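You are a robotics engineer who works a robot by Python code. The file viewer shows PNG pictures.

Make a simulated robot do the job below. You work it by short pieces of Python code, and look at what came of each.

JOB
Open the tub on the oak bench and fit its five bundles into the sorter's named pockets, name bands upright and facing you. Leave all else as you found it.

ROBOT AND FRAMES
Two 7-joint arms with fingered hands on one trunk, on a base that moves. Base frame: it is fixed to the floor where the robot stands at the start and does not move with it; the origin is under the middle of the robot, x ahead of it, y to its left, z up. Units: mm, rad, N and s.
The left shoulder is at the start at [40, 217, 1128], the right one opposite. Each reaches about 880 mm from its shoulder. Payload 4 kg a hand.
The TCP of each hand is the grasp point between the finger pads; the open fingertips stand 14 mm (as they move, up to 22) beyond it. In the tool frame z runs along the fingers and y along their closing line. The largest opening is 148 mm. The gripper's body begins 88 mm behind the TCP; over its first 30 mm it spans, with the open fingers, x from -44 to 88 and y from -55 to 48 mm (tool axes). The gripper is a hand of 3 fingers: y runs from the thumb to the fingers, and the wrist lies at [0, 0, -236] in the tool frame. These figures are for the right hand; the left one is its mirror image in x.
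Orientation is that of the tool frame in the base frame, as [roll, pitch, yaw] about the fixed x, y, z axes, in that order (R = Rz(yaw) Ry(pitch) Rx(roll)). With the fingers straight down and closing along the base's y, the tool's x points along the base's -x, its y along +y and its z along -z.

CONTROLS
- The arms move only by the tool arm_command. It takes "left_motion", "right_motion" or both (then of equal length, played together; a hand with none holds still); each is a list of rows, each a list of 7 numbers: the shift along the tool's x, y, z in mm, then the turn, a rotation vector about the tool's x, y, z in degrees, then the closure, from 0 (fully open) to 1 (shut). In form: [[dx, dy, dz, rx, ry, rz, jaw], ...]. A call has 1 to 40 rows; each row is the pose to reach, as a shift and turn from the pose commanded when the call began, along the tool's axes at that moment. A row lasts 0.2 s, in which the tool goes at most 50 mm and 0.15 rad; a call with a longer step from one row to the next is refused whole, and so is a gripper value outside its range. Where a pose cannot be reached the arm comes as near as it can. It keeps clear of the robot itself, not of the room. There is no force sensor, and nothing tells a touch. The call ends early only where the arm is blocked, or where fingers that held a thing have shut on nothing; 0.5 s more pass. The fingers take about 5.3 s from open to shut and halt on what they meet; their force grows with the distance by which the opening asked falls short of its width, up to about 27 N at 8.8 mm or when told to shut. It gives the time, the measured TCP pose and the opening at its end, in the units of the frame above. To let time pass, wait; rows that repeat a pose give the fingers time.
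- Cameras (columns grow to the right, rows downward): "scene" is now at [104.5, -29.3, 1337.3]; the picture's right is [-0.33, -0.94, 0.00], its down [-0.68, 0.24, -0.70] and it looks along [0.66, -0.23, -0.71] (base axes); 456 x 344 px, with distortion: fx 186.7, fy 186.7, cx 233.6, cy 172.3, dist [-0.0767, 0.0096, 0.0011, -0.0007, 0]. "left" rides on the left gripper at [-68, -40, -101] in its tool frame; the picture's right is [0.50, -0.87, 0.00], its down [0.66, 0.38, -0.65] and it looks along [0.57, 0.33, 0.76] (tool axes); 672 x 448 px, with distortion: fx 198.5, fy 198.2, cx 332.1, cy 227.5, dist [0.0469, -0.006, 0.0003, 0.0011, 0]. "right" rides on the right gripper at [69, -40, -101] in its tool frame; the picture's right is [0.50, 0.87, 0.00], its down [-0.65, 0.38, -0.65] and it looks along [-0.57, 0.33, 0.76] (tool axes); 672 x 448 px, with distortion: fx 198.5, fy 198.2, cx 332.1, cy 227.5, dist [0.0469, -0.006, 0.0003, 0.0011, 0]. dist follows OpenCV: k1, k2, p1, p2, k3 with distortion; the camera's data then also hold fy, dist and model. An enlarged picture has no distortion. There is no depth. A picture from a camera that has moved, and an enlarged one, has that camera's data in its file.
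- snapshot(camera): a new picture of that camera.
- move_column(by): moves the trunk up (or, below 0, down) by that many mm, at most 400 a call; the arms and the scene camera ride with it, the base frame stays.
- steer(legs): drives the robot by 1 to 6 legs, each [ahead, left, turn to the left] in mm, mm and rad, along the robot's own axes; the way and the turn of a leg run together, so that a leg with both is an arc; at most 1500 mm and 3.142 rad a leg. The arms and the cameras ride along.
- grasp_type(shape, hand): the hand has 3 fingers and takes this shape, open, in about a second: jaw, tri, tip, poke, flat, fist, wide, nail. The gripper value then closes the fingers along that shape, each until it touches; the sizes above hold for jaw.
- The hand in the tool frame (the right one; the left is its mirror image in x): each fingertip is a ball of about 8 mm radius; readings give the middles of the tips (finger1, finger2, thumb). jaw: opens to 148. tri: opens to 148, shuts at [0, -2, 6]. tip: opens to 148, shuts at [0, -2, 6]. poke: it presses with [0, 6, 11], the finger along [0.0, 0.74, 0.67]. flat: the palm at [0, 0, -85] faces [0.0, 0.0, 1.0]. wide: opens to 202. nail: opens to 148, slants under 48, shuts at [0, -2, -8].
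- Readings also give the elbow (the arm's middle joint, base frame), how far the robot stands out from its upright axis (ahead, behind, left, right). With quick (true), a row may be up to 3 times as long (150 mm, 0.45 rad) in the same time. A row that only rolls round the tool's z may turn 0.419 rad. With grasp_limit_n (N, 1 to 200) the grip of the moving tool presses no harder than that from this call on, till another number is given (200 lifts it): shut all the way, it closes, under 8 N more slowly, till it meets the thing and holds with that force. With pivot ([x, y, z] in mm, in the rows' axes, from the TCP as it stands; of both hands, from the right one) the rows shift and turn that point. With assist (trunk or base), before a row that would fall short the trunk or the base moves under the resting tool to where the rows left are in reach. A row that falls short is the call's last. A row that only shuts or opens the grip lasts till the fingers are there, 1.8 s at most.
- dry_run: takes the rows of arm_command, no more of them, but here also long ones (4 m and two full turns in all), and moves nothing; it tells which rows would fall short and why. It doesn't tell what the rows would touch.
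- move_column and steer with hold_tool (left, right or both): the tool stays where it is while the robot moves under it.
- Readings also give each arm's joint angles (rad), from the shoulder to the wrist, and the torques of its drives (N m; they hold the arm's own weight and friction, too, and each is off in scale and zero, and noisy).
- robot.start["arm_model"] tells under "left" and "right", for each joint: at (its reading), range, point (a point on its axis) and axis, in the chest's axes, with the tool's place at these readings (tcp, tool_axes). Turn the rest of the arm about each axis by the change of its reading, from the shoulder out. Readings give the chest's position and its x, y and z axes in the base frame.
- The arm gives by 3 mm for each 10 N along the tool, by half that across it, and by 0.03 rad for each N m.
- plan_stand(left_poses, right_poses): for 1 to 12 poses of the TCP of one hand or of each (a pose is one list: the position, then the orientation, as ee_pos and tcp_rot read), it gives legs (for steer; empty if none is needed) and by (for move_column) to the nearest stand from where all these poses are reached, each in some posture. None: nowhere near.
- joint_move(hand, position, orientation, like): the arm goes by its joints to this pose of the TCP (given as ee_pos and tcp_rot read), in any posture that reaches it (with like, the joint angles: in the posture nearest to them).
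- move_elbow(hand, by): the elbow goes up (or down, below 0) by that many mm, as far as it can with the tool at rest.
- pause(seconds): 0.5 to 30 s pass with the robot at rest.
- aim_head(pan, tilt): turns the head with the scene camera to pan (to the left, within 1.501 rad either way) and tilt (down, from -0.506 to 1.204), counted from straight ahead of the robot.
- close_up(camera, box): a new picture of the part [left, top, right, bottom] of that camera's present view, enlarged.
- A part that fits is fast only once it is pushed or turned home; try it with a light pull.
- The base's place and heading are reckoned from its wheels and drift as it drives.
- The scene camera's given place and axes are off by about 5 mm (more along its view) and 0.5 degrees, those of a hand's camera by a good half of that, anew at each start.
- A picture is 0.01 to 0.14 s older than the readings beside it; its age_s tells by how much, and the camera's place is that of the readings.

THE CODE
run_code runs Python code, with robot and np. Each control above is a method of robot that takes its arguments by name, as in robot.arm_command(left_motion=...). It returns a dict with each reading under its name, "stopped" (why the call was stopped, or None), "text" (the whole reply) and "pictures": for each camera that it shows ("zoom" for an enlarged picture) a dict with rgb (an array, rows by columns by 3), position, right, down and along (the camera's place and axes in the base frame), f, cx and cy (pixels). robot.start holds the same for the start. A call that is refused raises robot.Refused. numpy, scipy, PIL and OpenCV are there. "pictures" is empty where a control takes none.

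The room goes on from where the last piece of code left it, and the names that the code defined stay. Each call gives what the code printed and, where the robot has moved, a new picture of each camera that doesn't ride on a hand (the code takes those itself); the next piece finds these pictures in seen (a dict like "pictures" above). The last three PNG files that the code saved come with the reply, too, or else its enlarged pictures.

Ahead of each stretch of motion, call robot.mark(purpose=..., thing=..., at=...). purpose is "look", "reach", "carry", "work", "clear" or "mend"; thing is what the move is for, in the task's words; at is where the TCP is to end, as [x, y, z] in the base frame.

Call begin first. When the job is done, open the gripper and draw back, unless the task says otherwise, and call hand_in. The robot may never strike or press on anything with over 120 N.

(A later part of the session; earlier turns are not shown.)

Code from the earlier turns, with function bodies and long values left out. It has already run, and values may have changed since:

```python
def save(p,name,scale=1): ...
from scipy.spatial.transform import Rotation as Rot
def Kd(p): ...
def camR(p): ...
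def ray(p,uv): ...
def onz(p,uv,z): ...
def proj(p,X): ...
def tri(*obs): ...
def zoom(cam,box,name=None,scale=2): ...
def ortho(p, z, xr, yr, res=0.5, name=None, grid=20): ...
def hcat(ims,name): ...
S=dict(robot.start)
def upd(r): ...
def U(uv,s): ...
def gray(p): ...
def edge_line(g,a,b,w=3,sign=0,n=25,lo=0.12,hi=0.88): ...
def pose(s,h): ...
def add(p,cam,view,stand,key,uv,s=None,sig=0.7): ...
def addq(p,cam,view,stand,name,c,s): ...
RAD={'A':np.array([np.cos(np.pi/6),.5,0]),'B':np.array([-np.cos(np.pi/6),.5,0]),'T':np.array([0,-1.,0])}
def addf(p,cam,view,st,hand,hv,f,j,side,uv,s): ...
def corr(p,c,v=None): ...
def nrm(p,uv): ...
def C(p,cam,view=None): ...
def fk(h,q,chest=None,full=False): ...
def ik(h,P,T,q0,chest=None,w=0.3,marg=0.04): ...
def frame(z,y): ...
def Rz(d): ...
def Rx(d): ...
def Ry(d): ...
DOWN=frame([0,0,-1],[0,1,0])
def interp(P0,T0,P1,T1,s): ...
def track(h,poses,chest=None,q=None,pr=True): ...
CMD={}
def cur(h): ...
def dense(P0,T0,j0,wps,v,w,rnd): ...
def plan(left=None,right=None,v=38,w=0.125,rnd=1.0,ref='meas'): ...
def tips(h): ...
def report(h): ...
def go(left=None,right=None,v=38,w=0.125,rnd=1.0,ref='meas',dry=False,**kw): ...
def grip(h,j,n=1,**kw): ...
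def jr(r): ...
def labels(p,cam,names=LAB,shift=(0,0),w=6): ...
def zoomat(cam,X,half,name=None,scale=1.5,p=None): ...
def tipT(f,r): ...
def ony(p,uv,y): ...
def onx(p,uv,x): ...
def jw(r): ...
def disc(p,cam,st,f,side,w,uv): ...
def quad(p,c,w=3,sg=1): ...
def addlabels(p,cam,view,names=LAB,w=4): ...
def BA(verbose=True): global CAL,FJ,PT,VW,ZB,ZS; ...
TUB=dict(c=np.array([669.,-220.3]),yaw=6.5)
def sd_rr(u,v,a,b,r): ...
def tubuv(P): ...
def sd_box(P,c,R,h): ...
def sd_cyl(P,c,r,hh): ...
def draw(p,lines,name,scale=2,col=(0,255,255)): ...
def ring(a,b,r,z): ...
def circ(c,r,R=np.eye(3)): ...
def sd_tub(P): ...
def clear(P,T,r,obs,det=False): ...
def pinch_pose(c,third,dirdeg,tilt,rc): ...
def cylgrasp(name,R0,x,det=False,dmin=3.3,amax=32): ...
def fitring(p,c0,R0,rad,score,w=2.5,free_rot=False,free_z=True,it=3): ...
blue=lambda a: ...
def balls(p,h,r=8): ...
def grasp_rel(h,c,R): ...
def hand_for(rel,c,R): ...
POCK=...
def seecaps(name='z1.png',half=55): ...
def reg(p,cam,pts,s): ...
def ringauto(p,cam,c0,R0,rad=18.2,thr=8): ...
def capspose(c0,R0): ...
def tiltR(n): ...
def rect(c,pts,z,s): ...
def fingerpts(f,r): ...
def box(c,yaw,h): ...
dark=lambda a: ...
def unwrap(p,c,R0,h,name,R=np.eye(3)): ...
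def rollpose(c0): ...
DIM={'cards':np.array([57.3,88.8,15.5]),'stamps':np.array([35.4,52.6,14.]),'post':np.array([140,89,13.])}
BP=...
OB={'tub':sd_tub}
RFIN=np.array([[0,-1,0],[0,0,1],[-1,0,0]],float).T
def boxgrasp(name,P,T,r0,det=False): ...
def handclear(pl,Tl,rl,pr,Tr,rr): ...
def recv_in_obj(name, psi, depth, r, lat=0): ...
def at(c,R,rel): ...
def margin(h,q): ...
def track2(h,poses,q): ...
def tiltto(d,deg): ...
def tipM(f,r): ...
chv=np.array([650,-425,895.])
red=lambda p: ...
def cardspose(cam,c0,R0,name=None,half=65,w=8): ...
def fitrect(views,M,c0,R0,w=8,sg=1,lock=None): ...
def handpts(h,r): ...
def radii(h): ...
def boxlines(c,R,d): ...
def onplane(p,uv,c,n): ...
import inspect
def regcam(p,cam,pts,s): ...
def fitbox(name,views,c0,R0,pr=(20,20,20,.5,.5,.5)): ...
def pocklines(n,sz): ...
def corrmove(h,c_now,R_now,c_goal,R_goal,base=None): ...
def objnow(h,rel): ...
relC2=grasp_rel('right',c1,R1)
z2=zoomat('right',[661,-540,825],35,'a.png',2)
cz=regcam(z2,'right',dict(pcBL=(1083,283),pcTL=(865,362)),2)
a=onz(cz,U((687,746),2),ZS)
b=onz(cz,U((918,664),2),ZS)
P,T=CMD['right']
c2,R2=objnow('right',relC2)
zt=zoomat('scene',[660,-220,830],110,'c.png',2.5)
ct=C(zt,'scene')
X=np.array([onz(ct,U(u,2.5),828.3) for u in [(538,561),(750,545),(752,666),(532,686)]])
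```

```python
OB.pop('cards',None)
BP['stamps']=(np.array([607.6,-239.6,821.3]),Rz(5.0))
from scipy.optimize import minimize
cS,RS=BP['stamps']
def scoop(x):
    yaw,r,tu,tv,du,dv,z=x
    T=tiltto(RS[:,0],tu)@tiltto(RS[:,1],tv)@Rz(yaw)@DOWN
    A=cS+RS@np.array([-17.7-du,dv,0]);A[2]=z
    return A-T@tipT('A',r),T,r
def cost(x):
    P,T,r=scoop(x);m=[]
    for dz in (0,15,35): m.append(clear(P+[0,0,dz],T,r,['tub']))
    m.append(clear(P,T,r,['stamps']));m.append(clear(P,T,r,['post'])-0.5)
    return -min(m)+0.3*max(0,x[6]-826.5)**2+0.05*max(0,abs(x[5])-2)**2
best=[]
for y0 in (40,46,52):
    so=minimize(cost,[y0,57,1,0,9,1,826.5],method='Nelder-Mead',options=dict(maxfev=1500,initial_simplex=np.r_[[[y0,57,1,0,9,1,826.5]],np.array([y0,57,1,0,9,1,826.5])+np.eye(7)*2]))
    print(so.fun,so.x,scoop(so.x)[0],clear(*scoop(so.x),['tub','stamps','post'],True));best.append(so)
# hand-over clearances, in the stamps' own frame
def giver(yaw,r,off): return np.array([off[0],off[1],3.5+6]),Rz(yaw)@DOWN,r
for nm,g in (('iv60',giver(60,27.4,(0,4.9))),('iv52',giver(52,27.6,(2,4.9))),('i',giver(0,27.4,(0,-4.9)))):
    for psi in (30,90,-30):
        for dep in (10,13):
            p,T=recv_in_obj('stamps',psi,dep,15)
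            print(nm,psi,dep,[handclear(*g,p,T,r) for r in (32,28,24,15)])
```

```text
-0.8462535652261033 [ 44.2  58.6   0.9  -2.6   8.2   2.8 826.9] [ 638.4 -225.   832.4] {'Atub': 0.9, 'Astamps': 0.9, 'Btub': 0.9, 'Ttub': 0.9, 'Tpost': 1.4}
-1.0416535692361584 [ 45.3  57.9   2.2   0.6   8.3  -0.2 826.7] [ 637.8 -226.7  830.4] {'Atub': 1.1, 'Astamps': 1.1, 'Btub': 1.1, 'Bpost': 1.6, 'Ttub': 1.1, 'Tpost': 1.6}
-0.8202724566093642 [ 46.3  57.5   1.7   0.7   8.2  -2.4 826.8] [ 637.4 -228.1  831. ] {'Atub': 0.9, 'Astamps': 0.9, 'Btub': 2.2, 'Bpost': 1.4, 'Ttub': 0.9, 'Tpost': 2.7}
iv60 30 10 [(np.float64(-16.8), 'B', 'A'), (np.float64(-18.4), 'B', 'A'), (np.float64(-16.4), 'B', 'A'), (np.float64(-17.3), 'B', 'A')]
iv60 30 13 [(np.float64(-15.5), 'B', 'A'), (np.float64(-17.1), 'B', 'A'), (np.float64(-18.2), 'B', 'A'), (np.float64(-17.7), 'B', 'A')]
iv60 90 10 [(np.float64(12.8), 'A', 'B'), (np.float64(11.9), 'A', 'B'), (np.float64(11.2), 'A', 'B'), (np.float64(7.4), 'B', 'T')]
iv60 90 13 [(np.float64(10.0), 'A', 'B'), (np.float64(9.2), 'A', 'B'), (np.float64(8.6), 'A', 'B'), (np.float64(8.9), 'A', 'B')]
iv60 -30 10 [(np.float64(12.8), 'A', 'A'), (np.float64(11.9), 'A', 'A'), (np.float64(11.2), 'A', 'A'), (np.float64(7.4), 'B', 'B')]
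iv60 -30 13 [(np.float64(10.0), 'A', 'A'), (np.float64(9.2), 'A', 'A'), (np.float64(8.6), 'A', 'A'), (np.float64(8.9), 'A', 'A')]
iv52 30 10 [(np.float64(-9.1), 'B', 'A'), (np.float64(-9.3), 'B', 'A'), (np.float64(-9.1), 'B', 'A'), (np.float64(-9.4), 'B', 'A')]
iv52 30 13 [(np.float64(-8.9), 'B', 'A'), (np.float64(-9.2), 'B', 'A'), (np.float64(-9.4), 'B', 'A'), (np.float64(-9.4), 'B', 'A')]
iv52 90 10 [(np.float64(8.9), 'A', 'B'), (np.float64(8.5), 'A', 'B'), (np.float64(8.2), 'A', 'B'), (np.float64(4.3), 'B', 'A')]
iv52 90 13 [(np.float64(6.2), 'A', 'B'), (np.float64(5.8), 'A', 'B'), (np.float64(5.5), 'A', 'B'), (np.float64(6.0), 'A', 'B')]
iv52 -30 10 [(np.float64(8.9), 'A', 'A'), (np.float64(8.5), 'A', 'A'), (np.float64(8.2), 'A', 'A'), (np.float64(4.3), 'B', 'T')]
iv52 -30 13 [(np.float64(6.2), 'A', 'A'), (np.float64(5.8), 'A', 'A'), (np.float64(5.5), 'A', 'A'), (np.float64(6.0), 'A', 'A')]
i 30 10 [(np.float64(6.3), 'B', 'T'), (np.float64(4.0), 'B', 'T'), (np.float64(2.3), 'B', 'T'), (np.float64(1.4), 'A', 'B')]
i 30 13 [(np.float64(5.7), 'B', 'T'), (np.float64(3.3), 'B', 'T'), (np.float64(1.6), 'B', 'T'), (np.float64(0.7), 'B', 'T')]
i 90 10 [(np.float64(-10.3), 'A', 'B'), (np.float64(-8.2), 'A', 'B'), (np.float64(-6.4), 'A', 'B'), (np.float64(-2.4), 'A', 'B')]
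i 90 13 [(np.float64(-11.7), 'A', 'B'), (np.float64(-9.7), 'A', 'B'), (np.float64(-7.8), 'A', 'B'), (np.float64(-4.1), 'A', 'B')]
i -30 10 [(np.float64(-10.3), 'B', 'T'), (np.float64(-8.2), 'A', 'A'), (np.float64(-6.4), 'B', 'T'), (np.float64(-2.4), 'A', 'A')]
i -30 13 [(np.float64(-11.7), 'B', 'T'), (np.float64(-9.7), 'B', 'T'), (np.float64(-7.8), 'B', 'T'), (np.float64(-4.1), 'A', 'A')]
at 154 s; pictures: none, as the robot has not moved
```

```python
xs=best[1].x;Ps,Ts,rs_=scoop(xs)
def lowest(h,P,T,r):
    a,ra,na=handpts(h,r);X=P+a@T.T;i=np.argmin(X[:,2]-ra);d=OB['tub'](X)-ra;k=(X[:,2]>860);j=np.argmin(np.where(k,d,1e3))
    return 'low %s %.0f'%(na[i],X[i,2]-ra[i]),'tub %s %.0f'%(na[j],d[j])
print(S['left_joint angles'],[j['range'] for j in robot.start['arm_model']['left']['joints']] if 'joints' in robot.start['arm_model']['left'] else robot.start['arm_model']['left'].keys())
gS=giver(60,27.4,(0,4.9))
for k in (0,120):
  for yh in (22,35):
    RhS=Rz(yh)@Rx(-45)@Rz(180);print('--- k',k,'yh',yh)
    relL=(gS[0],Rz(k)@gS[1]);Pl,Tl=at(chv,RhS,relL)
    cG=cS+RS@[18,0,0];Pg,Tg=at(cG,RS,relL)
    track('left',[(Ps+[0,0,70],Rz(k/2)@Ts),(Ps+[0,0,70],Rz(k)@Ts),(Ps,Rz(k)@Ts),(Pg,Tg),(Pg+[0,0,90],Tg),(Pg+[0,-60,100],Rz(-90)@Tg),(Pl,Tl)])
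    print(lowest('left',Pl,Tl,27))
    for psi in (90,-30):
        relR=recv_in_obj('stamps',psi,12,15);Pr,Tr=at(chv,RhS,relR)
        print(psi,handclear(Pl,Tl,27.4,Pr,Tr,28),lowest('right',Pr,Tr,28))
for psi in (90,-30):
  for yh in (22,35):
    RhS=Rz(yh)@Rx(-45)@Rz(180);print('right psi',psi,yh)
    relR=recv_in_obj('stamps',psi,12,15);Pr,Tr=at(chv,RhS,relR);Pf,Tf=at([*POCK['stamps'],ZS-18+26.3],RFIN,relR)
    track('right',[(cur('right')[0]+[0,0,50],cur('right')[1]),(Pr-Tr[:,2]*85,Tr),(Pr,Tr),(Pf+[0,0,50],Tf),(Pf,Tf)])
```

```text
[1.276, 0.555, -1.372, 2.283, -2.529, 1.274, -0.335] dict_keys(['at', 'range', 'point', 'axis', 'slides', 'tcp', 'tool_axes'])
--- k 0 yh 22
left [ 637.8 -226.7  900.4] err 0.0 max 0.0 [1.54, 0.55, -1.5, 1.91, -2.2, 1.99, -0.08] elbow [ 558.4   41.1 1119.6]
left [ 637.8 -226.7  900.4] err 0.0 max 0.0 [1.54, 0.55, -1.5, 1.91, -2.2, 1.99, -0.08] elbow [ 558.4   41.1 1119.6]
left [ 637.8 -226.7  830.4] err 0.0 max 0.0 [1.4, 0.55, -1.55, 1.89, -2.29, 1.88, -0.04] elbow [ 554.5   40.2 1074.7]
left [ 625.1 -233.1  830.8] err 0.0 max 0.0 [1.36, 0.54, -1.5, 1.97, -2.39, 1.96, 0.34] elbow [ 553.7   37.  1061.7]
left [ 625.1 -233.1  920.8] err 0.0 max 0.0 [1.54, 0.54, -1.43, 1.98, -2.26, 2.1, 0.29] elbow [ 560.7   36.5 1120.8]
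left [ 625.1 -293.1  930.8] err 0.0 max 0.0 [1.7, 0.38, -1.61, 1.89, -2.05, 1.87, -1.09] elbow [ 579.3  -17.5 1171.5]
left [ 648.8 -422.   905.2] err 0.0 max 0.0 [1.46, 0.46, -1.62, 2.07, -2.38, 0.97, -1.76] elbow [ 569.6   10.9 1087.5]
('low A 882', 'tub A 67')
90 (np.float64(10.1), 'T', 'A') ('low T 878', 'tub B 116')
-30 (np.float64(10.1), 'T', 'T') ('low B 878', 'tub A 116')
--- k 0 yh 35
left [ 637.8 -226.7  900.4] err 0.0 max 0.0 [1.54, 0.55, -1.5, 1.91, -2.2, 1.99, -0.08] elbow [ 558.4   41.1 1119.6]
left [ 637.8 -226.7  900.4] err 0.0 max 0.0 [1.54, 0.55, -1.5, 1.91, -2.2, 1.99, -0.08] elbow [ 558.4   41.1 1119.6]
left [ 637.8 -226.7  830.4] err 0.0 max 0.0 [1.4, 0.55, -1.55, 1.89, -2.29, 1.88, -0.04] elbow [ 554.5   40.2 1074.7]
left [ 625.1 -233.1  830.8] err 0.0 max 0.0 [1.36, 0.54, -1.5, 1.97, -2.39, 1.96, 0.34] elbow [ 553.7   37.  1061.7]
left [ 625.1 -233.1  920.8] err 0.0 max 0.0 [1.54, 0.54, -1.43, 1.98, -2.26, 2.1, 0.29] elbow [ 560.7   36.5 1120.8]
left [ 625.1 -293.1  930.8] err 0.0 max 0.0 [1.7, 0.38, -1.61, 1.89, -2.05, 1.87, -1.09] elbow [ 579.3  -17.5 1171.5]
left [ 648.1 -422.3  905.2] err 0.0 max 0.0 [1.49, 0.41, -1.68, 2.16, -2.69, 1.17, -1.38] elbow [ 577.9   -8.8 1097.8]
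('low A 882', 'tub A 63')
90 (np.float64(10.1), 'T', 'A') ('low T 878', 'tub B 111')
-30 (np.float64(10.1), 'T', 'T') ('low B 878', 'tub A 111')
--- k 120 yh 22
left [ 637.8 -226.7  900.4] err 0.0 max 0.0 [1.34, 0.54, -1.23, 1.94, -2.49, 2.28, 0.8] elbow [ 553.4   38.1 1062.7]
left [ 637.8 -226.7  900.4] err 0.0 max 0.0 [1.23, 0.5, -1.07, 1.98, -2.78, 2.55, 1.66] elbow [ 551.1   25.1 1029.4]
left [ 637.8 -226.7  830.4] err 0.0 max 0.0 [1.09, 0.51, -1.12, 1.96, -2.82, 2.38, 1.71] elbow [532.4  28.1 985. ]
left [ 625.1 -233.1  830.8] err 0.0 max 0.0 [1.1, 0.48, -1.15, 1.97, -2.82, 2.43, 2.07] elbow [537.5  20.2 987.8]
left [ 625.1 -233.1  920.8] err 0.0 max 0.0 [1.31, 0.48, -1.12, 1.98, -2.71, 2.58, 2.05] elbow [ 560.6   18.1 1052.7]
left [ 625.1 -293.1  930.8] err 0.0 max 0.0 [1.5, 0.37, -1.35, 1.9, -2.36, 2.22, 0.82] elbow [ 583.1  -22.8 1109.4]
left [ 648.8 -422.   905.2] err 0.0 max 0.0 [1.2, 0.44, -1.31, 2.07, -2.47, 1.27, 0.06] elbow [ 554.6    3.7 1012.3]
('low A 882', 'tub B 67')
90 (np.float64(10.1), 'A', 'A') ('low T 878', 'tub B 116')
-30 (np.float64(10.1), 'A', 'T') ('low B 878', 'tub A 116')
--- k 120 yh 35
left [ 637.8 -226.7  900.4] err 0.0 max 0.0 [1.34, 0.54, -1.23, 1.94, -2.49, 2.28, 0.8] elbow [ 553.4   38.1 1062.7]
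left [ 637.8 -226.7  900.4] err 0.0 max 0.0 [1.23, 0.5, -1.07, 1.98, -2.78, 2.55, 1.66] elbow [ 551.1   25.1 1029.4]
left [ 637.8 -226.7  830.4] err 0.0 max 0.0 [1.09, 0.51, -1.12, 1.96, -2.82, 2.38, 1.71] elbow [532.4  28.1 985. ]
left [ 625.1 -233.1  830.8] err 0.0 max 0.0 [1.1, 0.48, -1.15, 1.97, -2.82, 2.43, 2.07] elbow [537.5  20.2 987.8]
left [ 625.1 -233.1  920.8] err 0.0 max 0.0 [1.31, 0.48, -1.12, 1.98, -2.71, 2.58, 2.05] elbow [ 560.6   18.1 1052.7]
left [ 625.1 -293.1  930.8] err 0.0 max 0.0 [1.5, 0.37, -1.35, 1.9, -2.36, 2.22, 0.82] elbow [ 583.1  -22.8 1109.4]
left [ 648.1 -422.3  905.2] err 0.0 max 0.0 [1.25, 0.4, -1.4, 2.16, -2.75, 1.42, 0.4] elbow [ 563.7  -10.8 1023.3]
('low A 882', 'tub B 63')
90 (np.float64(10.1), 'A', 'A') ('low T 878', 'tub B 111')
-30 (np.float64(10.1), 'A', 'T') ('low B 878', 'tub A 111')
right psi 90 22
right [ 669.8 -722.1  938.4] err 0.0 max 0.0 [1.75, 1.02, -1.7, 1.63, -2.11, 2.04, 0.94] elbow [ 441.6 -854.  1163.9]
right [ 677.2 -492.3  971.4] err 0.0 max 0.0 [1.42, 0.78, -1.28, 1.48, -1.51, 1.8, 1.33] elbow [ 506.5 -794.6 1094.5]
right [ 654.7 -436.5  911.3] err 0.0 max 0.0 [1.28, 0.72, -1.27, 1.62, -1.55, 1.59, 1.51] elbow [ 511.4 -778.5 1052.6]
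right [ 576.3 -735.5  912.5] err 0.0 max 0.0 [1.71, 1.3, -1.68, 2.06, -2.15, 1.93, 0.12] elbow [ 352.2 -902.3 1143.5]
right [ 576.3 -735.5  862.5] err 0.0 max 0.0 [1.59, 1.3, -1.7, 2.05, -2.17, 1.77, 0.2] elbow [ 353.9 -902.  1127.8]
right psi 90 35
right [ 669.8 -722.1  938.4] err 0.0 max 0.0 [1.75, 1.02, -1.7, 1.63, -2.11, 2.04, 0.94] elbow [ 441.6 -854.  1163.9]
right [ 691.6 -484.4  971.4] err 0.0 max 0.0 [1.5, 0.63, -1.4, 1.23, -1.56, 2.04, 0.95] elbow [ 540.7 -749.9 1111.7]
right [ 657.1 -435.2  911.3] err 0.0 max 0.0 [1.34, 0.62, -1.33, 1.44, -1.56, 1.81, 1.18] elbow [ 535.8 -747.3 1063.5]
right [ 576.3 -735.5  912.5] err 0.0 max 0.0 [1.71, 1.3, -1.67, 2.06, -2.15, 1.93, 0.12] elbow [ 352.2 -902.3 1143.2]
right [ 576.3 -735.5  862.5] err 0.0 max 0.0 [1.59, 1.3, -1.7, 2.05, -2.17, 1.77, 0.2] elbow [ 353.8 -902.  1127.4]
right psi -30 22
right [ 669.8 -722.1  938.4] err 0.0 max 0.0 [1.75, 1.02, -1.7, 1.63, -2.11, 2.04, 0.94] elbow [ 441.6 -854.  1163.9]
right [ 677.2 -492.3  971.4] err 0.0 max 0.0 [1.0, 0.46, -0.38, 1.48, -2.69, 2.81, 2.96] elbow [ 523.3 -711.8  973.6]
right [ 654.7 -436.5  911.3] err 8.4 max 8.4 [0.84, 0.33, -0.32, 1.58, -2.82, 2.79, 2.96] elbow [ 506.9 -667.4  916.1]
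right [ 576.3 -735.5  912.5] err 0.0 max 0.0 [0.95, 1.2, -0.71, 2.06, -2.58, 2.44, 1.9] elbow [ 362.1 -891.9 1060. ]
right [ 576.3 -735.5  862.5] err 0.0 max 0.0 [0.77, 1.19, -0.66, 2.05, -2.59, 2.3, 1.97] elbow [ 352.  -889.6 1034.7]
right psi -30 35
right [ 669.8 -722.1  938.4] err 0.0 max 0.0 [1.75, 1.02, -1.7, 1.63, -2.11, 2.04, 0.94] elbow [ 441.6 -854.  1163.9]
right [ 691.6 -484.4  971.4] err 0.0 max 0.0 [1.29, 0.56, -0.95, 1.23, -2.04, 2.38, 2.96] elbow [ 543.8 -730.9 1056.1]
right [ 657.1 -435.2  911.3] err 0.0 max 0.0 [0.98, 0.4, -0.59, 1.44, -2.49, 2.59, 2.96] elbow [ 527.3 -684.7  957.5]
right [ 576.3 -735.5  912.5] err 0.0 max 0.0 [1.08, 1.25, -0.9, 2.06, -2.45, 2.3, 2.0] elbow [ 358.4 -896.9 1080.5]
right [ 576.3 -735.5  862.5] err 0.0 max 0.0 [0.93, 1.24, -0.88, 2.05, -2.45, 2.14, 2.08] elbow [ 350.9 -896.2 1060.2]
at 154 s; pictures: none, as the robot has not moved
```

```python
RhS=Rz(22)@Rx(-45)@Rz(180);relR=recv_in_obj('stamps',90,12,15);Pr,Tr=at(chv,RhS,relR);PwS=Pr-Tr[:,2]*85
robot.mark(purpose='clear',thing='cards bundle',at=PwS.tolist())
grip('right',jr(29),2)
```

```text
right t 155.8 pos [ 669.9 -724.4  886.8] dP [ 1.8 -1.5  1.5] dR [-0.1  0.   0.2] gap 44.0 q [1.64, 1.04, -1.68, 1.66, -2.12, 1.92, 1.02] tq [14.02, -2.72, 6.36, 0.22, 0.05, 0.13, -0.02] tipsT [[25.7, 13.9, 5.8], [-24.4, 14.0, 6.2], [0.0, -29.0, 4.6]]
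at 156 s; pictures: scene
```

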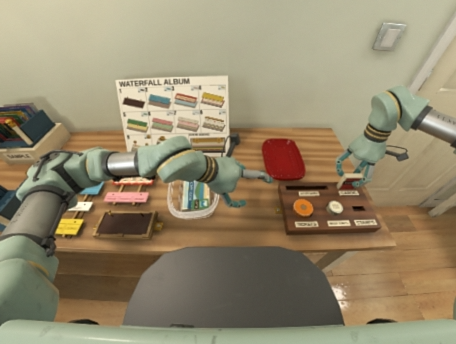

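```python
Pc,Tc=cur('right');Pl0,Tl0=cur('left')
robot.mark(purpose='reach',thing='stamps bundle',at=Ps.tolist())
Lw=[(np.array([628,-300,935]),interp(Pl0,Tl0,Ps,Ts,0.55)[1],jr(rs_)),(Ps+[0,0,66],Ts,jr(rs_))]
Rw=[(Pc+[0,0,45],Tc,jr(29),25),(PwS,Tr,jr(32))]
rows,ab=plan(Lw,Rw)
print(min(handclear(a[0],a[1],58,b[0],b[1],30)[0] for a,b in zip(ab['left'],ab['right'])),[round(clear(a[0],a[1],58,['tub'])) for a in ab['left']])
go(left=Lw,right=Rw)
zs=zoomat('scene',[620,-680,ZS+20],100,'b.png',2.5)
pl=robot.snapshot(camera='left')['pictures']['left'];save(pl,'a.png',2)
zt=zoomat('scene',[640,-220,840],100,'c.png',2.5)
```

```text
180.4 [49, 46, 41, 34, 31, 32, 32, 28, 24, 23, 18, 19]
left t 158.7 pos [ 636.4 -229.7  895.5] dP [-1.4 -3.  -0.9] dR [ 0.1  0.2 -0. ] gap 100.7 q [1.54, 0.56, -1.51, 1.93, -2.19, 1.98, -0.05] tq [17.68, -0.8, 6.34, -0.99, -0.08, 0.05, 0.07] tipsT [[-51.0, 29.1, 6.0], [49.8, 28.5, 5.8], [-0.1, -57.9, 4.8]]
right t 158.7 pos [ 677.2 -491.6  972. ] dP [0.  0.7 0.6] dR [-0.1 -0.3 -0.1] gap 48.7 q [1.41, 0.79, -1.25, 1.52, -1.52, 1.8, 1.36] tq [15.9, -1.14, 6.18, 0.88, 0.62, 0.14, -0.07] tipsT [[26.5, 14.8, 5.7], [-27.6, 15.3, 5.9], [-0.6, -32.1, 4.4]]
at 159 s; pictures: scene, b.png, a.png, c.png
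```

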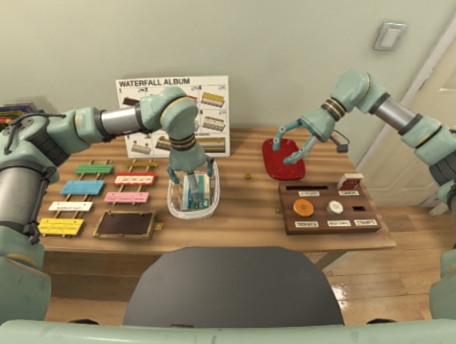

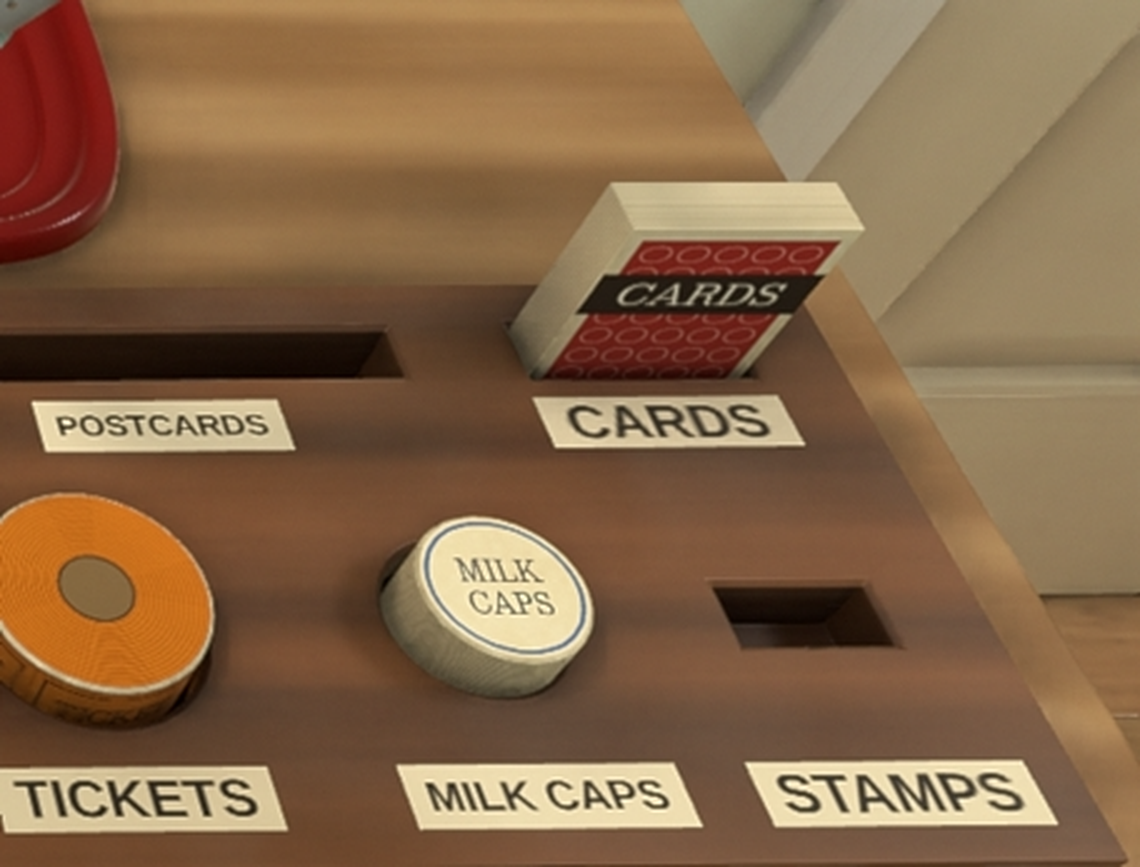

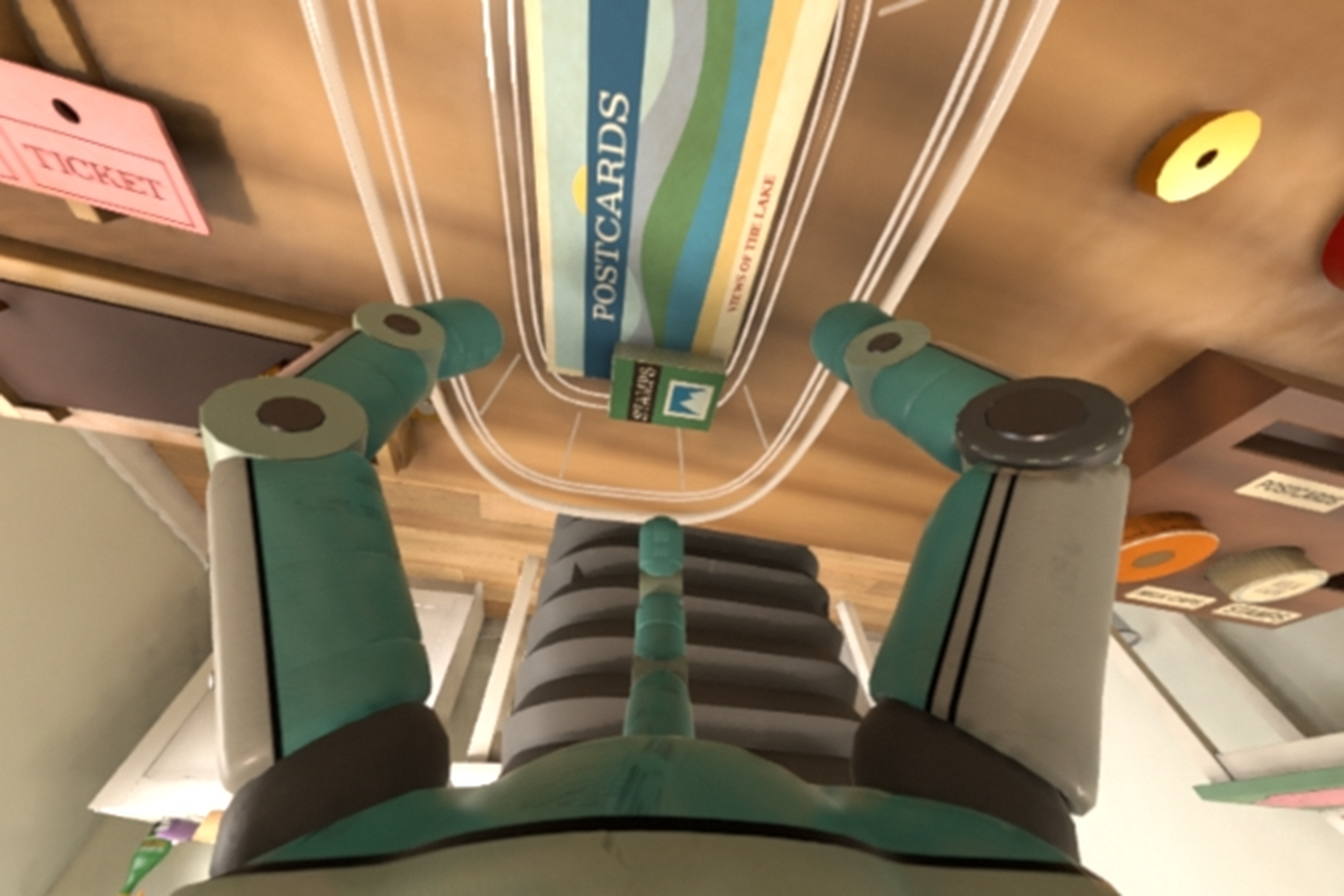

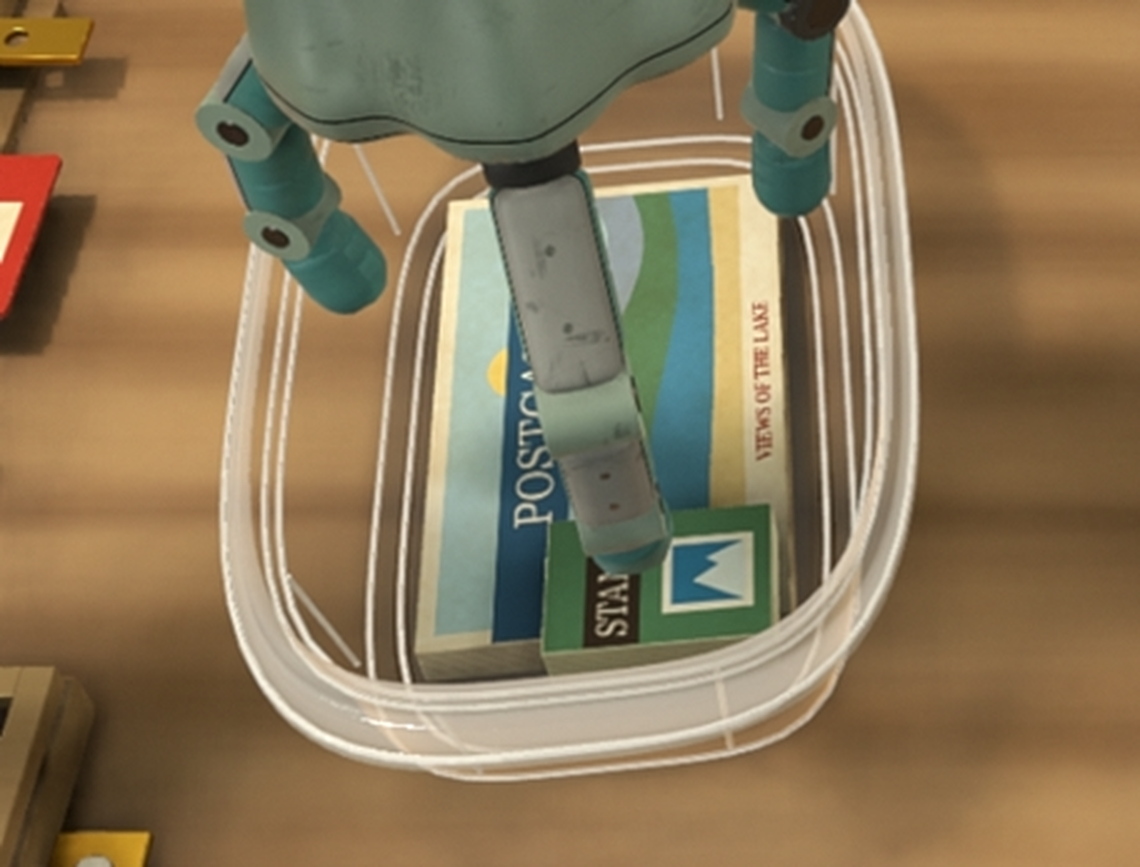

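```python
def tubline(s,z):
    th=np.linspace(0,2*np.pi,200);u=np.sign(np.cos(th))*63+(45+s)*np.cos(th);v=np.sign(np.sin(th))*21.5+(45+s)*np.sin(th)
    L=np.c_[u,v];L=np.concatenate([np.linspace(a,b,6) for a,b in zip(L[:-1],L[1:])])
    return np.c_[L,np.zeros(len(L))]@Rz(TUB['yaw']).T+[*TUB['c'],z]
zl=zoomat('left',[625,-226,840],75,None);cl=C(zl,'left')
draw(cl,boxlines(*BP['stamps'],DIM['stamps'])[1:2]+boxlines(*BP['post'],DIM['post'])[1:2]+[tubline(0,856),tubline(4,871)],'a.png',2,col=(255,0,255))
draw(C(zt,'scene'),boxlines(*BP['stamps'],DIM['stamps'])[1:2]+boxlines(*BP['post'],DIM['post'])[1:2]+[tubline(0,856),tubline(4,871)],'b.png',2.5,col=(255,0,255))
z3=zoomat('left',cS,32,'c.png',2)
```

```text
at 159 s; pictures: a.png, b.png, c.png
```

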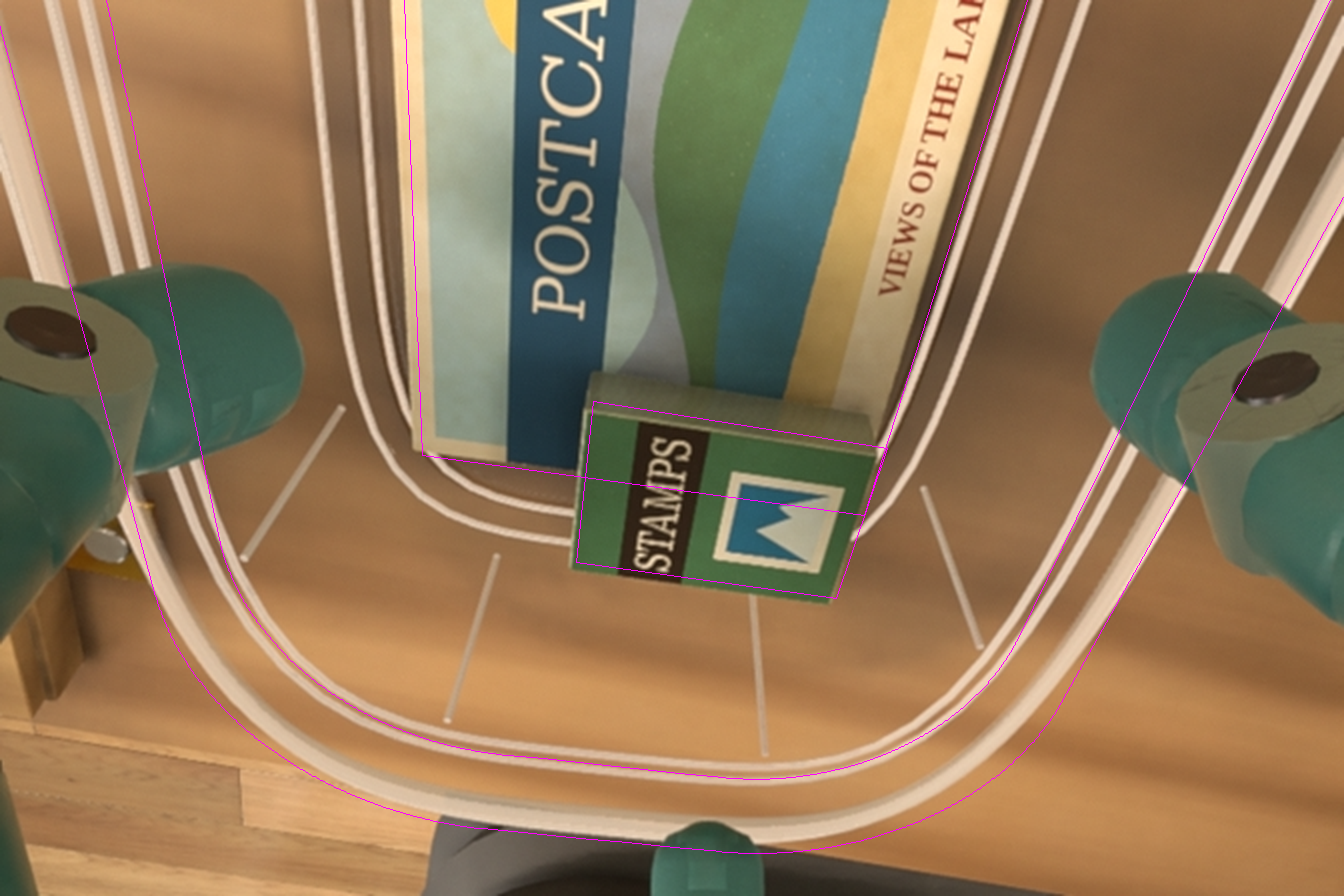

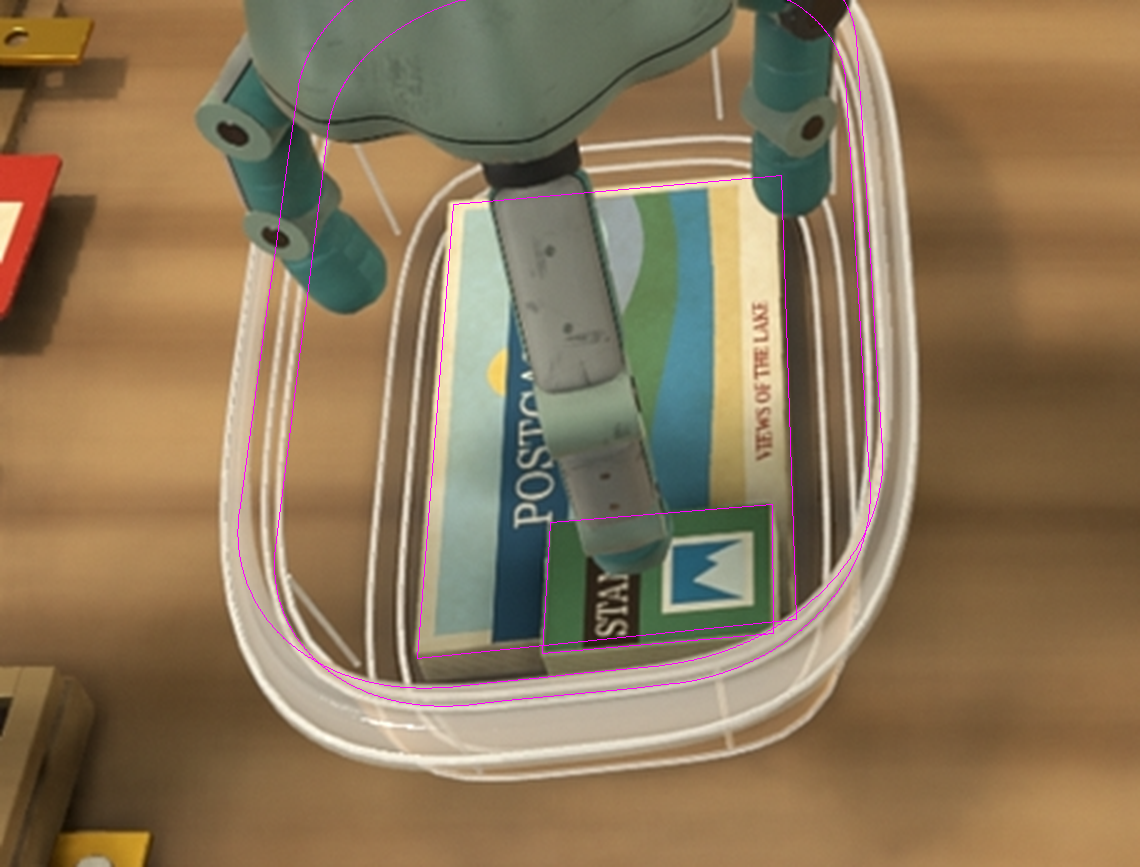

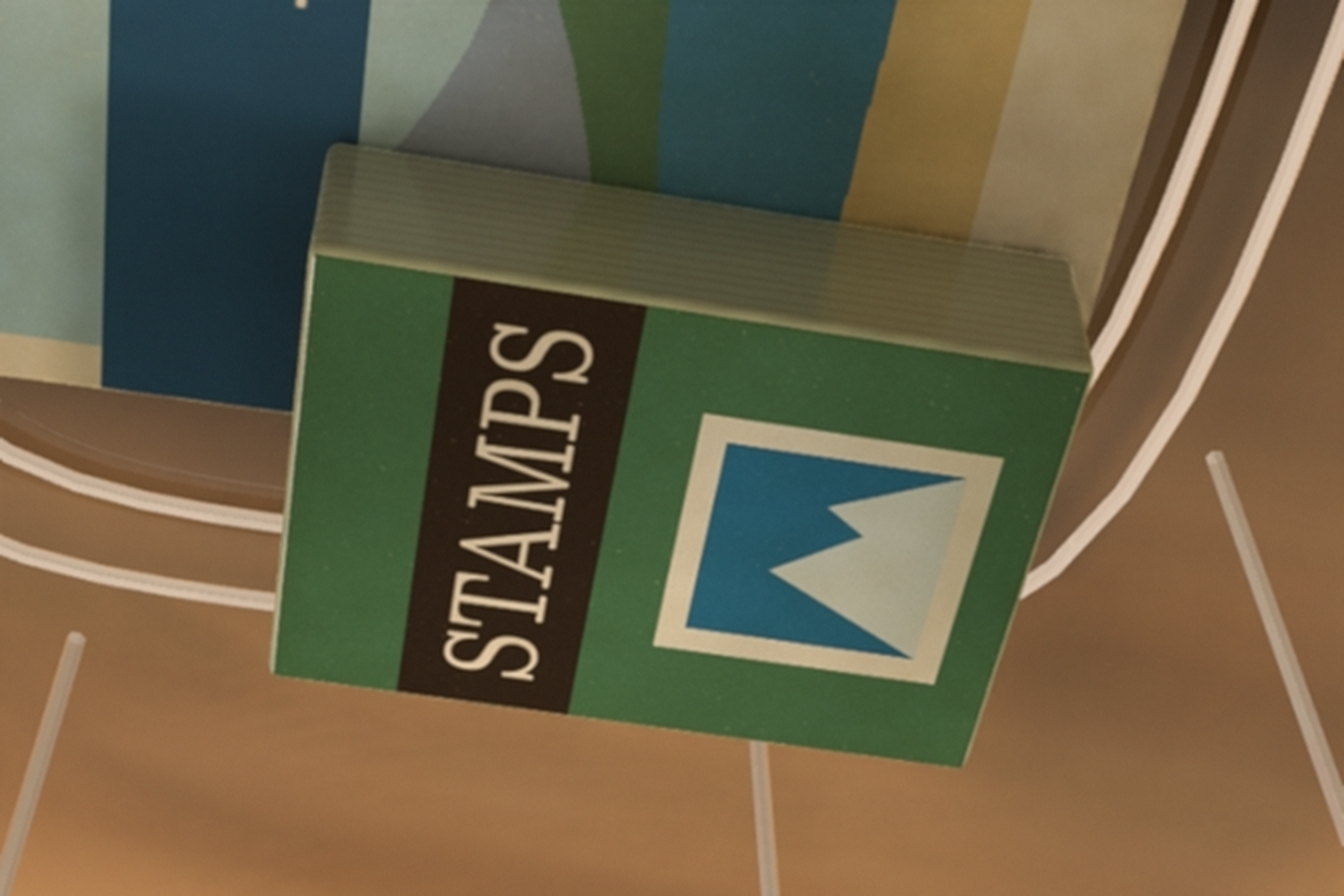

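```python
c3=C(z3,'left');ct=C(zt,'scene')
for a,b in [((312,251),(549,522)),((1092,373),(770,505)),((967,768),(771,632)),((270,673),(543,652)),((1004,458),(753,533)),((934,684),(754,605)),((653,646),(662,613))]:
    print(tri((c3,U(a,2)),(ct,U(b,2.5))),onz(c3,U(a,2),828.3))
print(tri((cl,U((412,450),2)),(ct,U((416,652),2.5))))
cc,RR=fitbox('stamps',[(c3,{(1,1,1):(311,251),(1,-1,1):(1093,372),(-1,-1,1):(968,768),(-1,1,1):(269,674),(1,1,-1):(328,141),(1,-1,-1):(1069,257)},2)],cS,RS)
print(tips('left'))
```

```text
(array([ 621.9, -211.3,  830. ]), [0.5, 0.5]) [ 620.8 -210.8  828.3]
(array([ 626.3, -263.4,  829.5]), [0.6, 0.6]) [ 625.5 -263.2  828.3]
(array([ 591.7, -266.6,  829.7]), [0.4, 0.4]) [ 590.4 -266.8  828.3]
(array([ 587.1, -214.6,  829.8]), [0.7, 0.7]) [ 585.7 -214.   828.3]
(array([ 618.5, -260. ,  829.6]), [0.6, 0.6]) [ 617.5 -259.8  828.3]
(array([ 598.7, -261.9,  829.8]), [0.7, 0.7]) [ 597.5 -261.7  828.3]
(array([ 596.8, -240.9,  830. ]), [0.6, 0.6]) [ 595.4 -240.6  828.3]
(array([ 596.1, -180.8,  814.9]), [0.7, 0.7])
fitbox [ 606.4 -238.4  822.2] rot vs guess [ 0.1 -0.5  0.4] res mm [0.2, 0.3, 0.3, 0.0, 0.2, 0.3]
[[ 651.3 -173.1  888.2]
 [ 580.9 -245.1  892.1]
 [ 677.4 -270.4  889.5]]
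at 159 s; pictures: none, as the robot has not moved
```

```python
BP['stamps']=(np.array([606.6,-238.6,822.3]),Rz(5.2));cS,RS=BP['stamps']
BP['post']=(np.array([668.8,-217.7,808.7]),Rz(6.0));TUB['c']=np.array([668.8,-217.1])
so=minimize(cost,xs,method='Nelder-Mead',options=dict(maxfev=1500,initial_simplex=np.r_[[xs],xs+np.eye(7)*0.7]));print(so.x,scoop(so.x)[0])
xs2=xs.copy();xs2[6]=827.6;Ps,Ts,rs_=scoop(xs2);print(Ps,clear(Ps,Ts,rs_,['tub','stamps','post'],True))
robot.mark(purpose='reach',thing='stamps bundle',at=Ps.tolist())
go(left=[(Ps+[1.5,0,35],Ts,None,25),(Ps+[0.5,0,16],Ts,None,12)],ref='cmd')
print(tips('left'),clear(*cur('left'),58,['tub','stamps','post'],True))
zl=zoomat('left',[615,-228,840],65,'a.png',2);zt=zoomat('scene',[630,-220,850],80,'b.png',2.5);zr=zoomat('right',[620,-230,840],70,'c.png',2)
```

```text
[ 46.3  58.9   1.6  -0.5   8.1  -1.8 826.7] [ 637.8 -226.2  831.2]
[ 636.8 -225.8  831.3] {'Atub': 0.6, 'Astamps': 1.1, 'Btub': 1.0, 'Bpost': 1.4, 'Ttub': 1.3, 'Tpost': 1.7}
left t 160.1 pos [ 636.8 -226.9  845.6] dP [-0.5 -1.1 -1.7] dR [ 0.1  0.2 -0. ] gap 100.7 q [1.45, 0.56, -1.55, 1.93, -2.26, 1.9, -0.02] tq [16.26, 0.67, 6.13, -0.08, 0.0, 0.06, 0.08] tipsT [[-51.0, 29.1, 6.0], [49.8, 28.5, 5.8], [-0.1, -57.9, 4.8]]
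[[ 651.7 -170.3  838.3]
 [ 581.3 -242.3  842.2]
 [ 677.8 -267.6  839.6]] {'Atub': 2.9, 'Btub': 3.5, 'Ttub': 1.6}
at 160 s; pictures: scene, a.png, b.png, c.png
```

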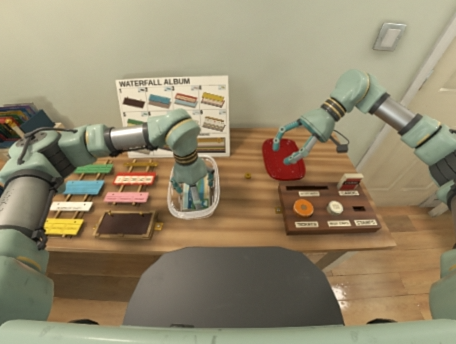

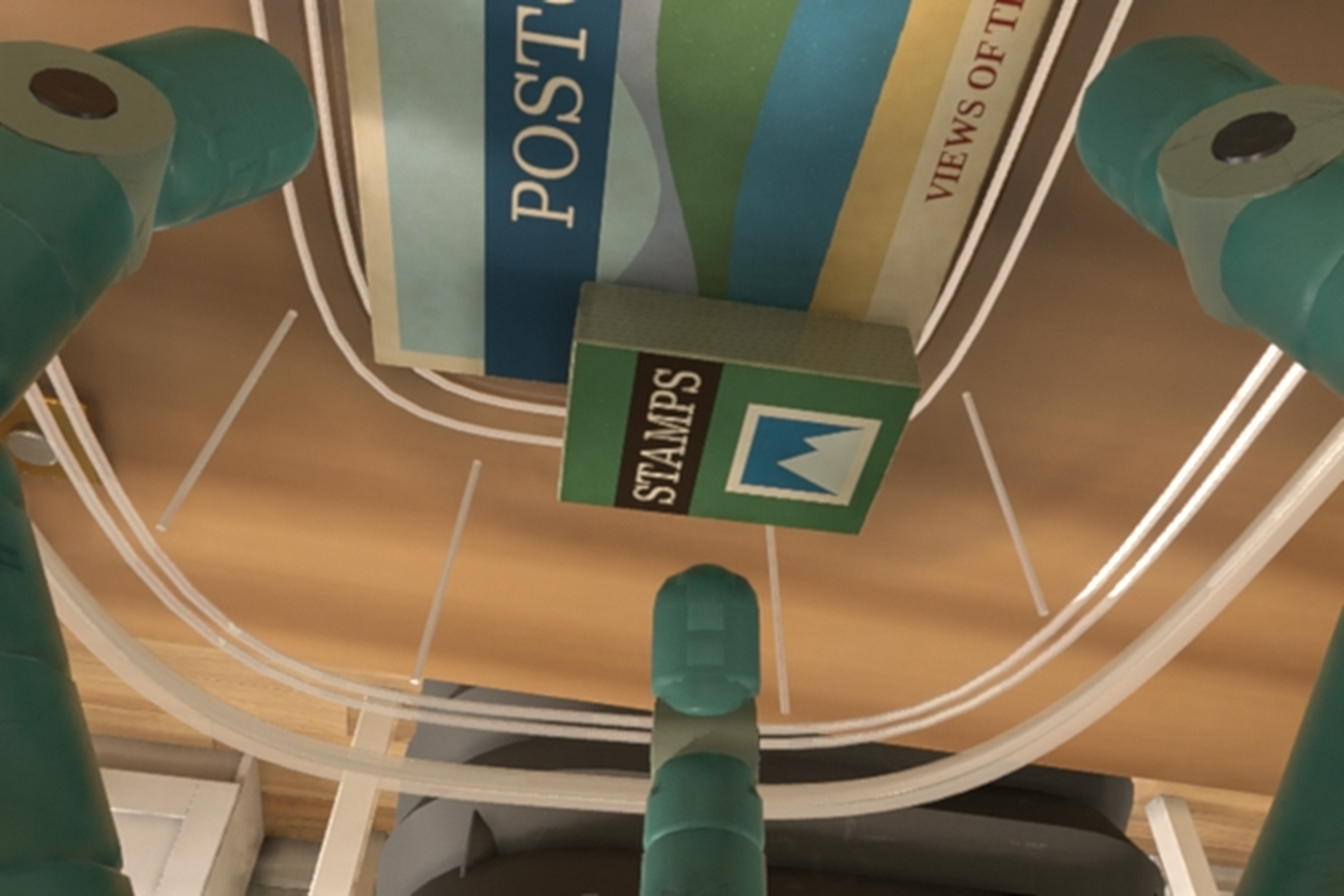

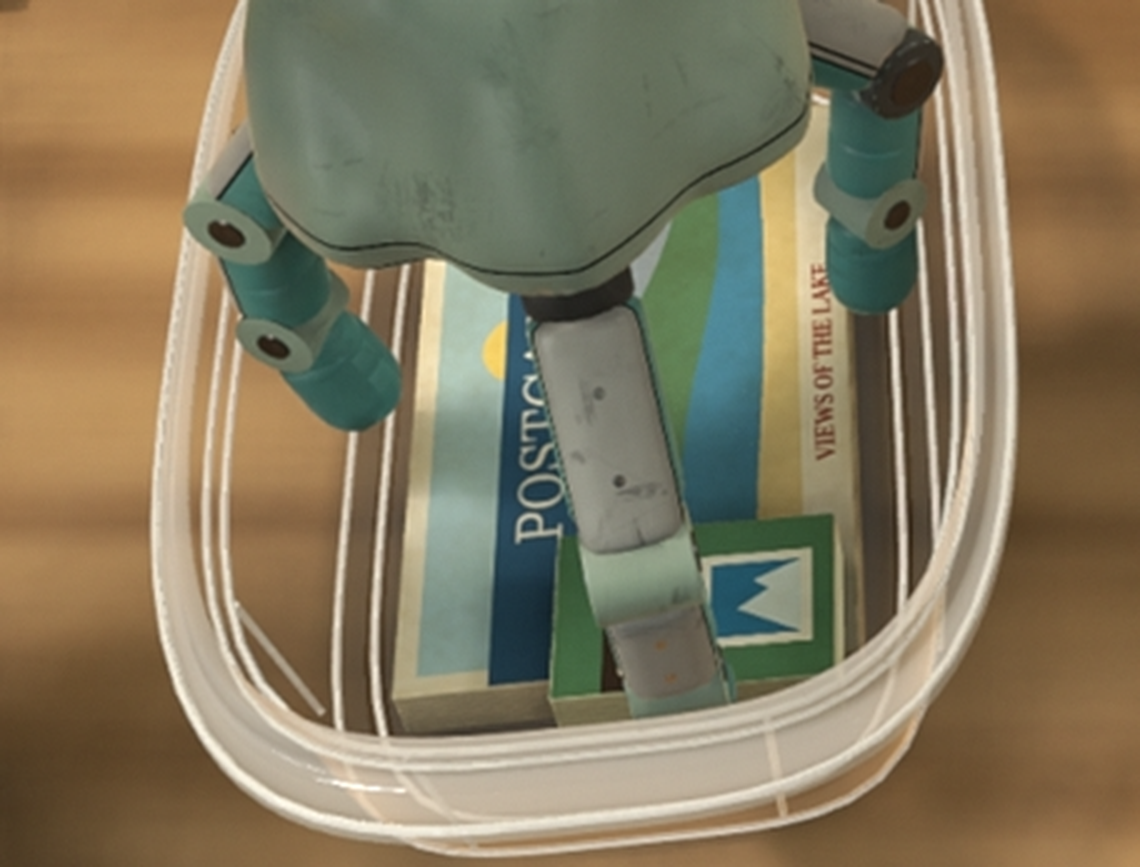

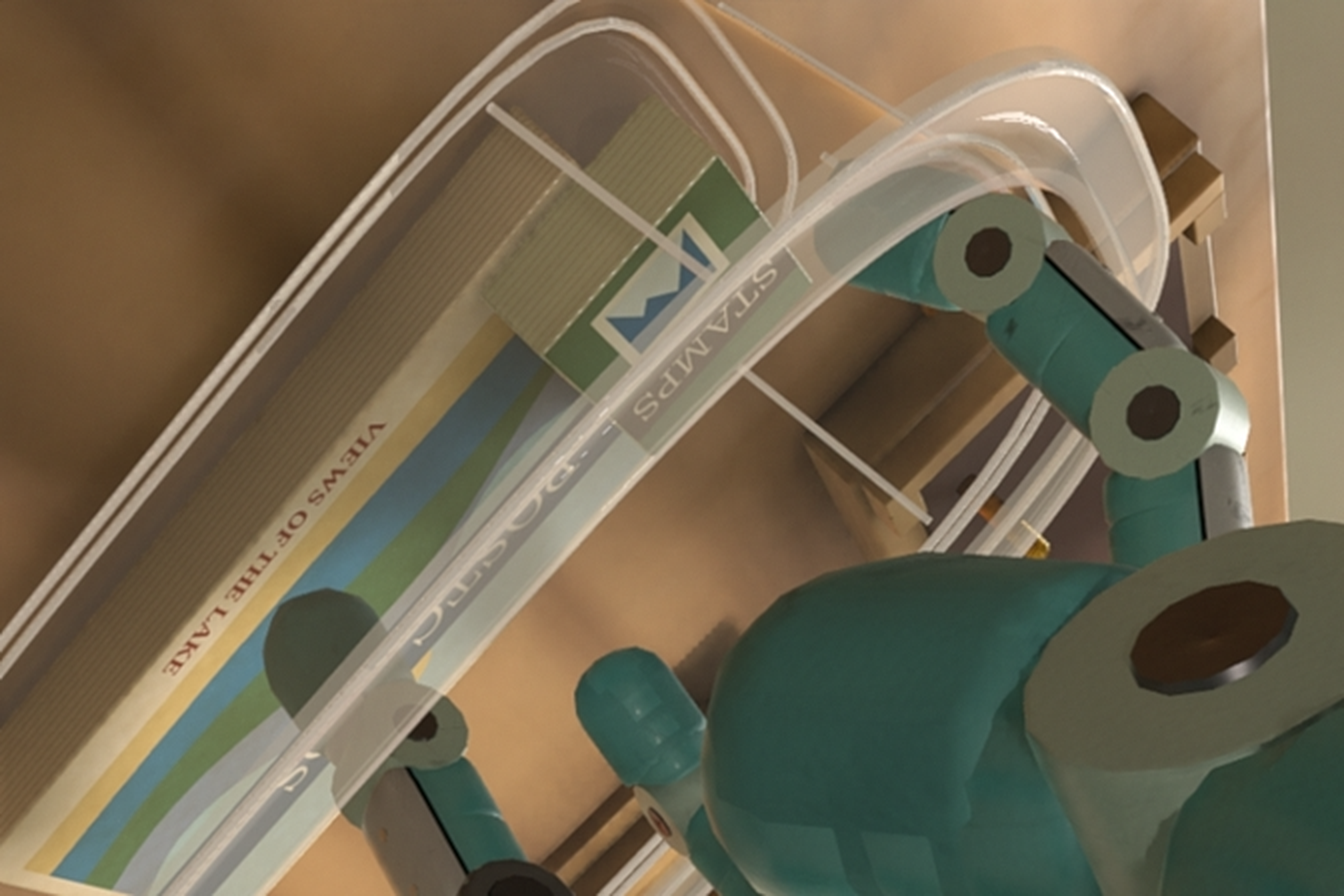

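```python
cr=C(zr,'right')
print([ony(cr,U(u,2),-242) for u in [(815,240),(828,268),(850,283),(900,303),(830,175),(815,205)]])
print(ony(cr,U((716,155),2),-266.4),ony(cr,U((812,282),2),-214))
print([ony(cr,U(u,2),-245) for u in [(1068,240),(1195,335),(1250,425),(1252,520)]])
cc,RR=fitbox('stamps',[(C(zl,'left'),{(1,1,1):(573,341),(1,-1,1):(922,387),(-1,-1,1):(859,535),(-1,1,1):(557,501),(1,1,-1):(582,281),(1,-1,-1):(907,326)},2)],cS,RS)
```

```text
[array([ 586.7, -242. ,  837. ]), array([ 588.3, -242. ,  841.6]), array([ 587.8, -242. ,  845.9]), array([ 585.2, -242. ,  853.8]), array([ 578.7, -242. ,  831.4]), array([ 583.2, -242. ,  833. ])]
[ 591.6 -266.4  828.4] [ 586.6 -214.   828.4]
[array([ 564.8, -245. ,  866.6]), array([ 563.2, -245. ,  890. ]), array([ 567.2, -245. ,  904.9]), array([ 576. , -245. ,  914.8])]
fitbox [ 606.8 -238.6  821.5] rot vs guess [ 0.3 -0.1  0. ] res mm [0.1, 0.2, 0.2, 0.0, 0.3, 0.4]
at 160 s; pictures: none, as the robot has not moved
```

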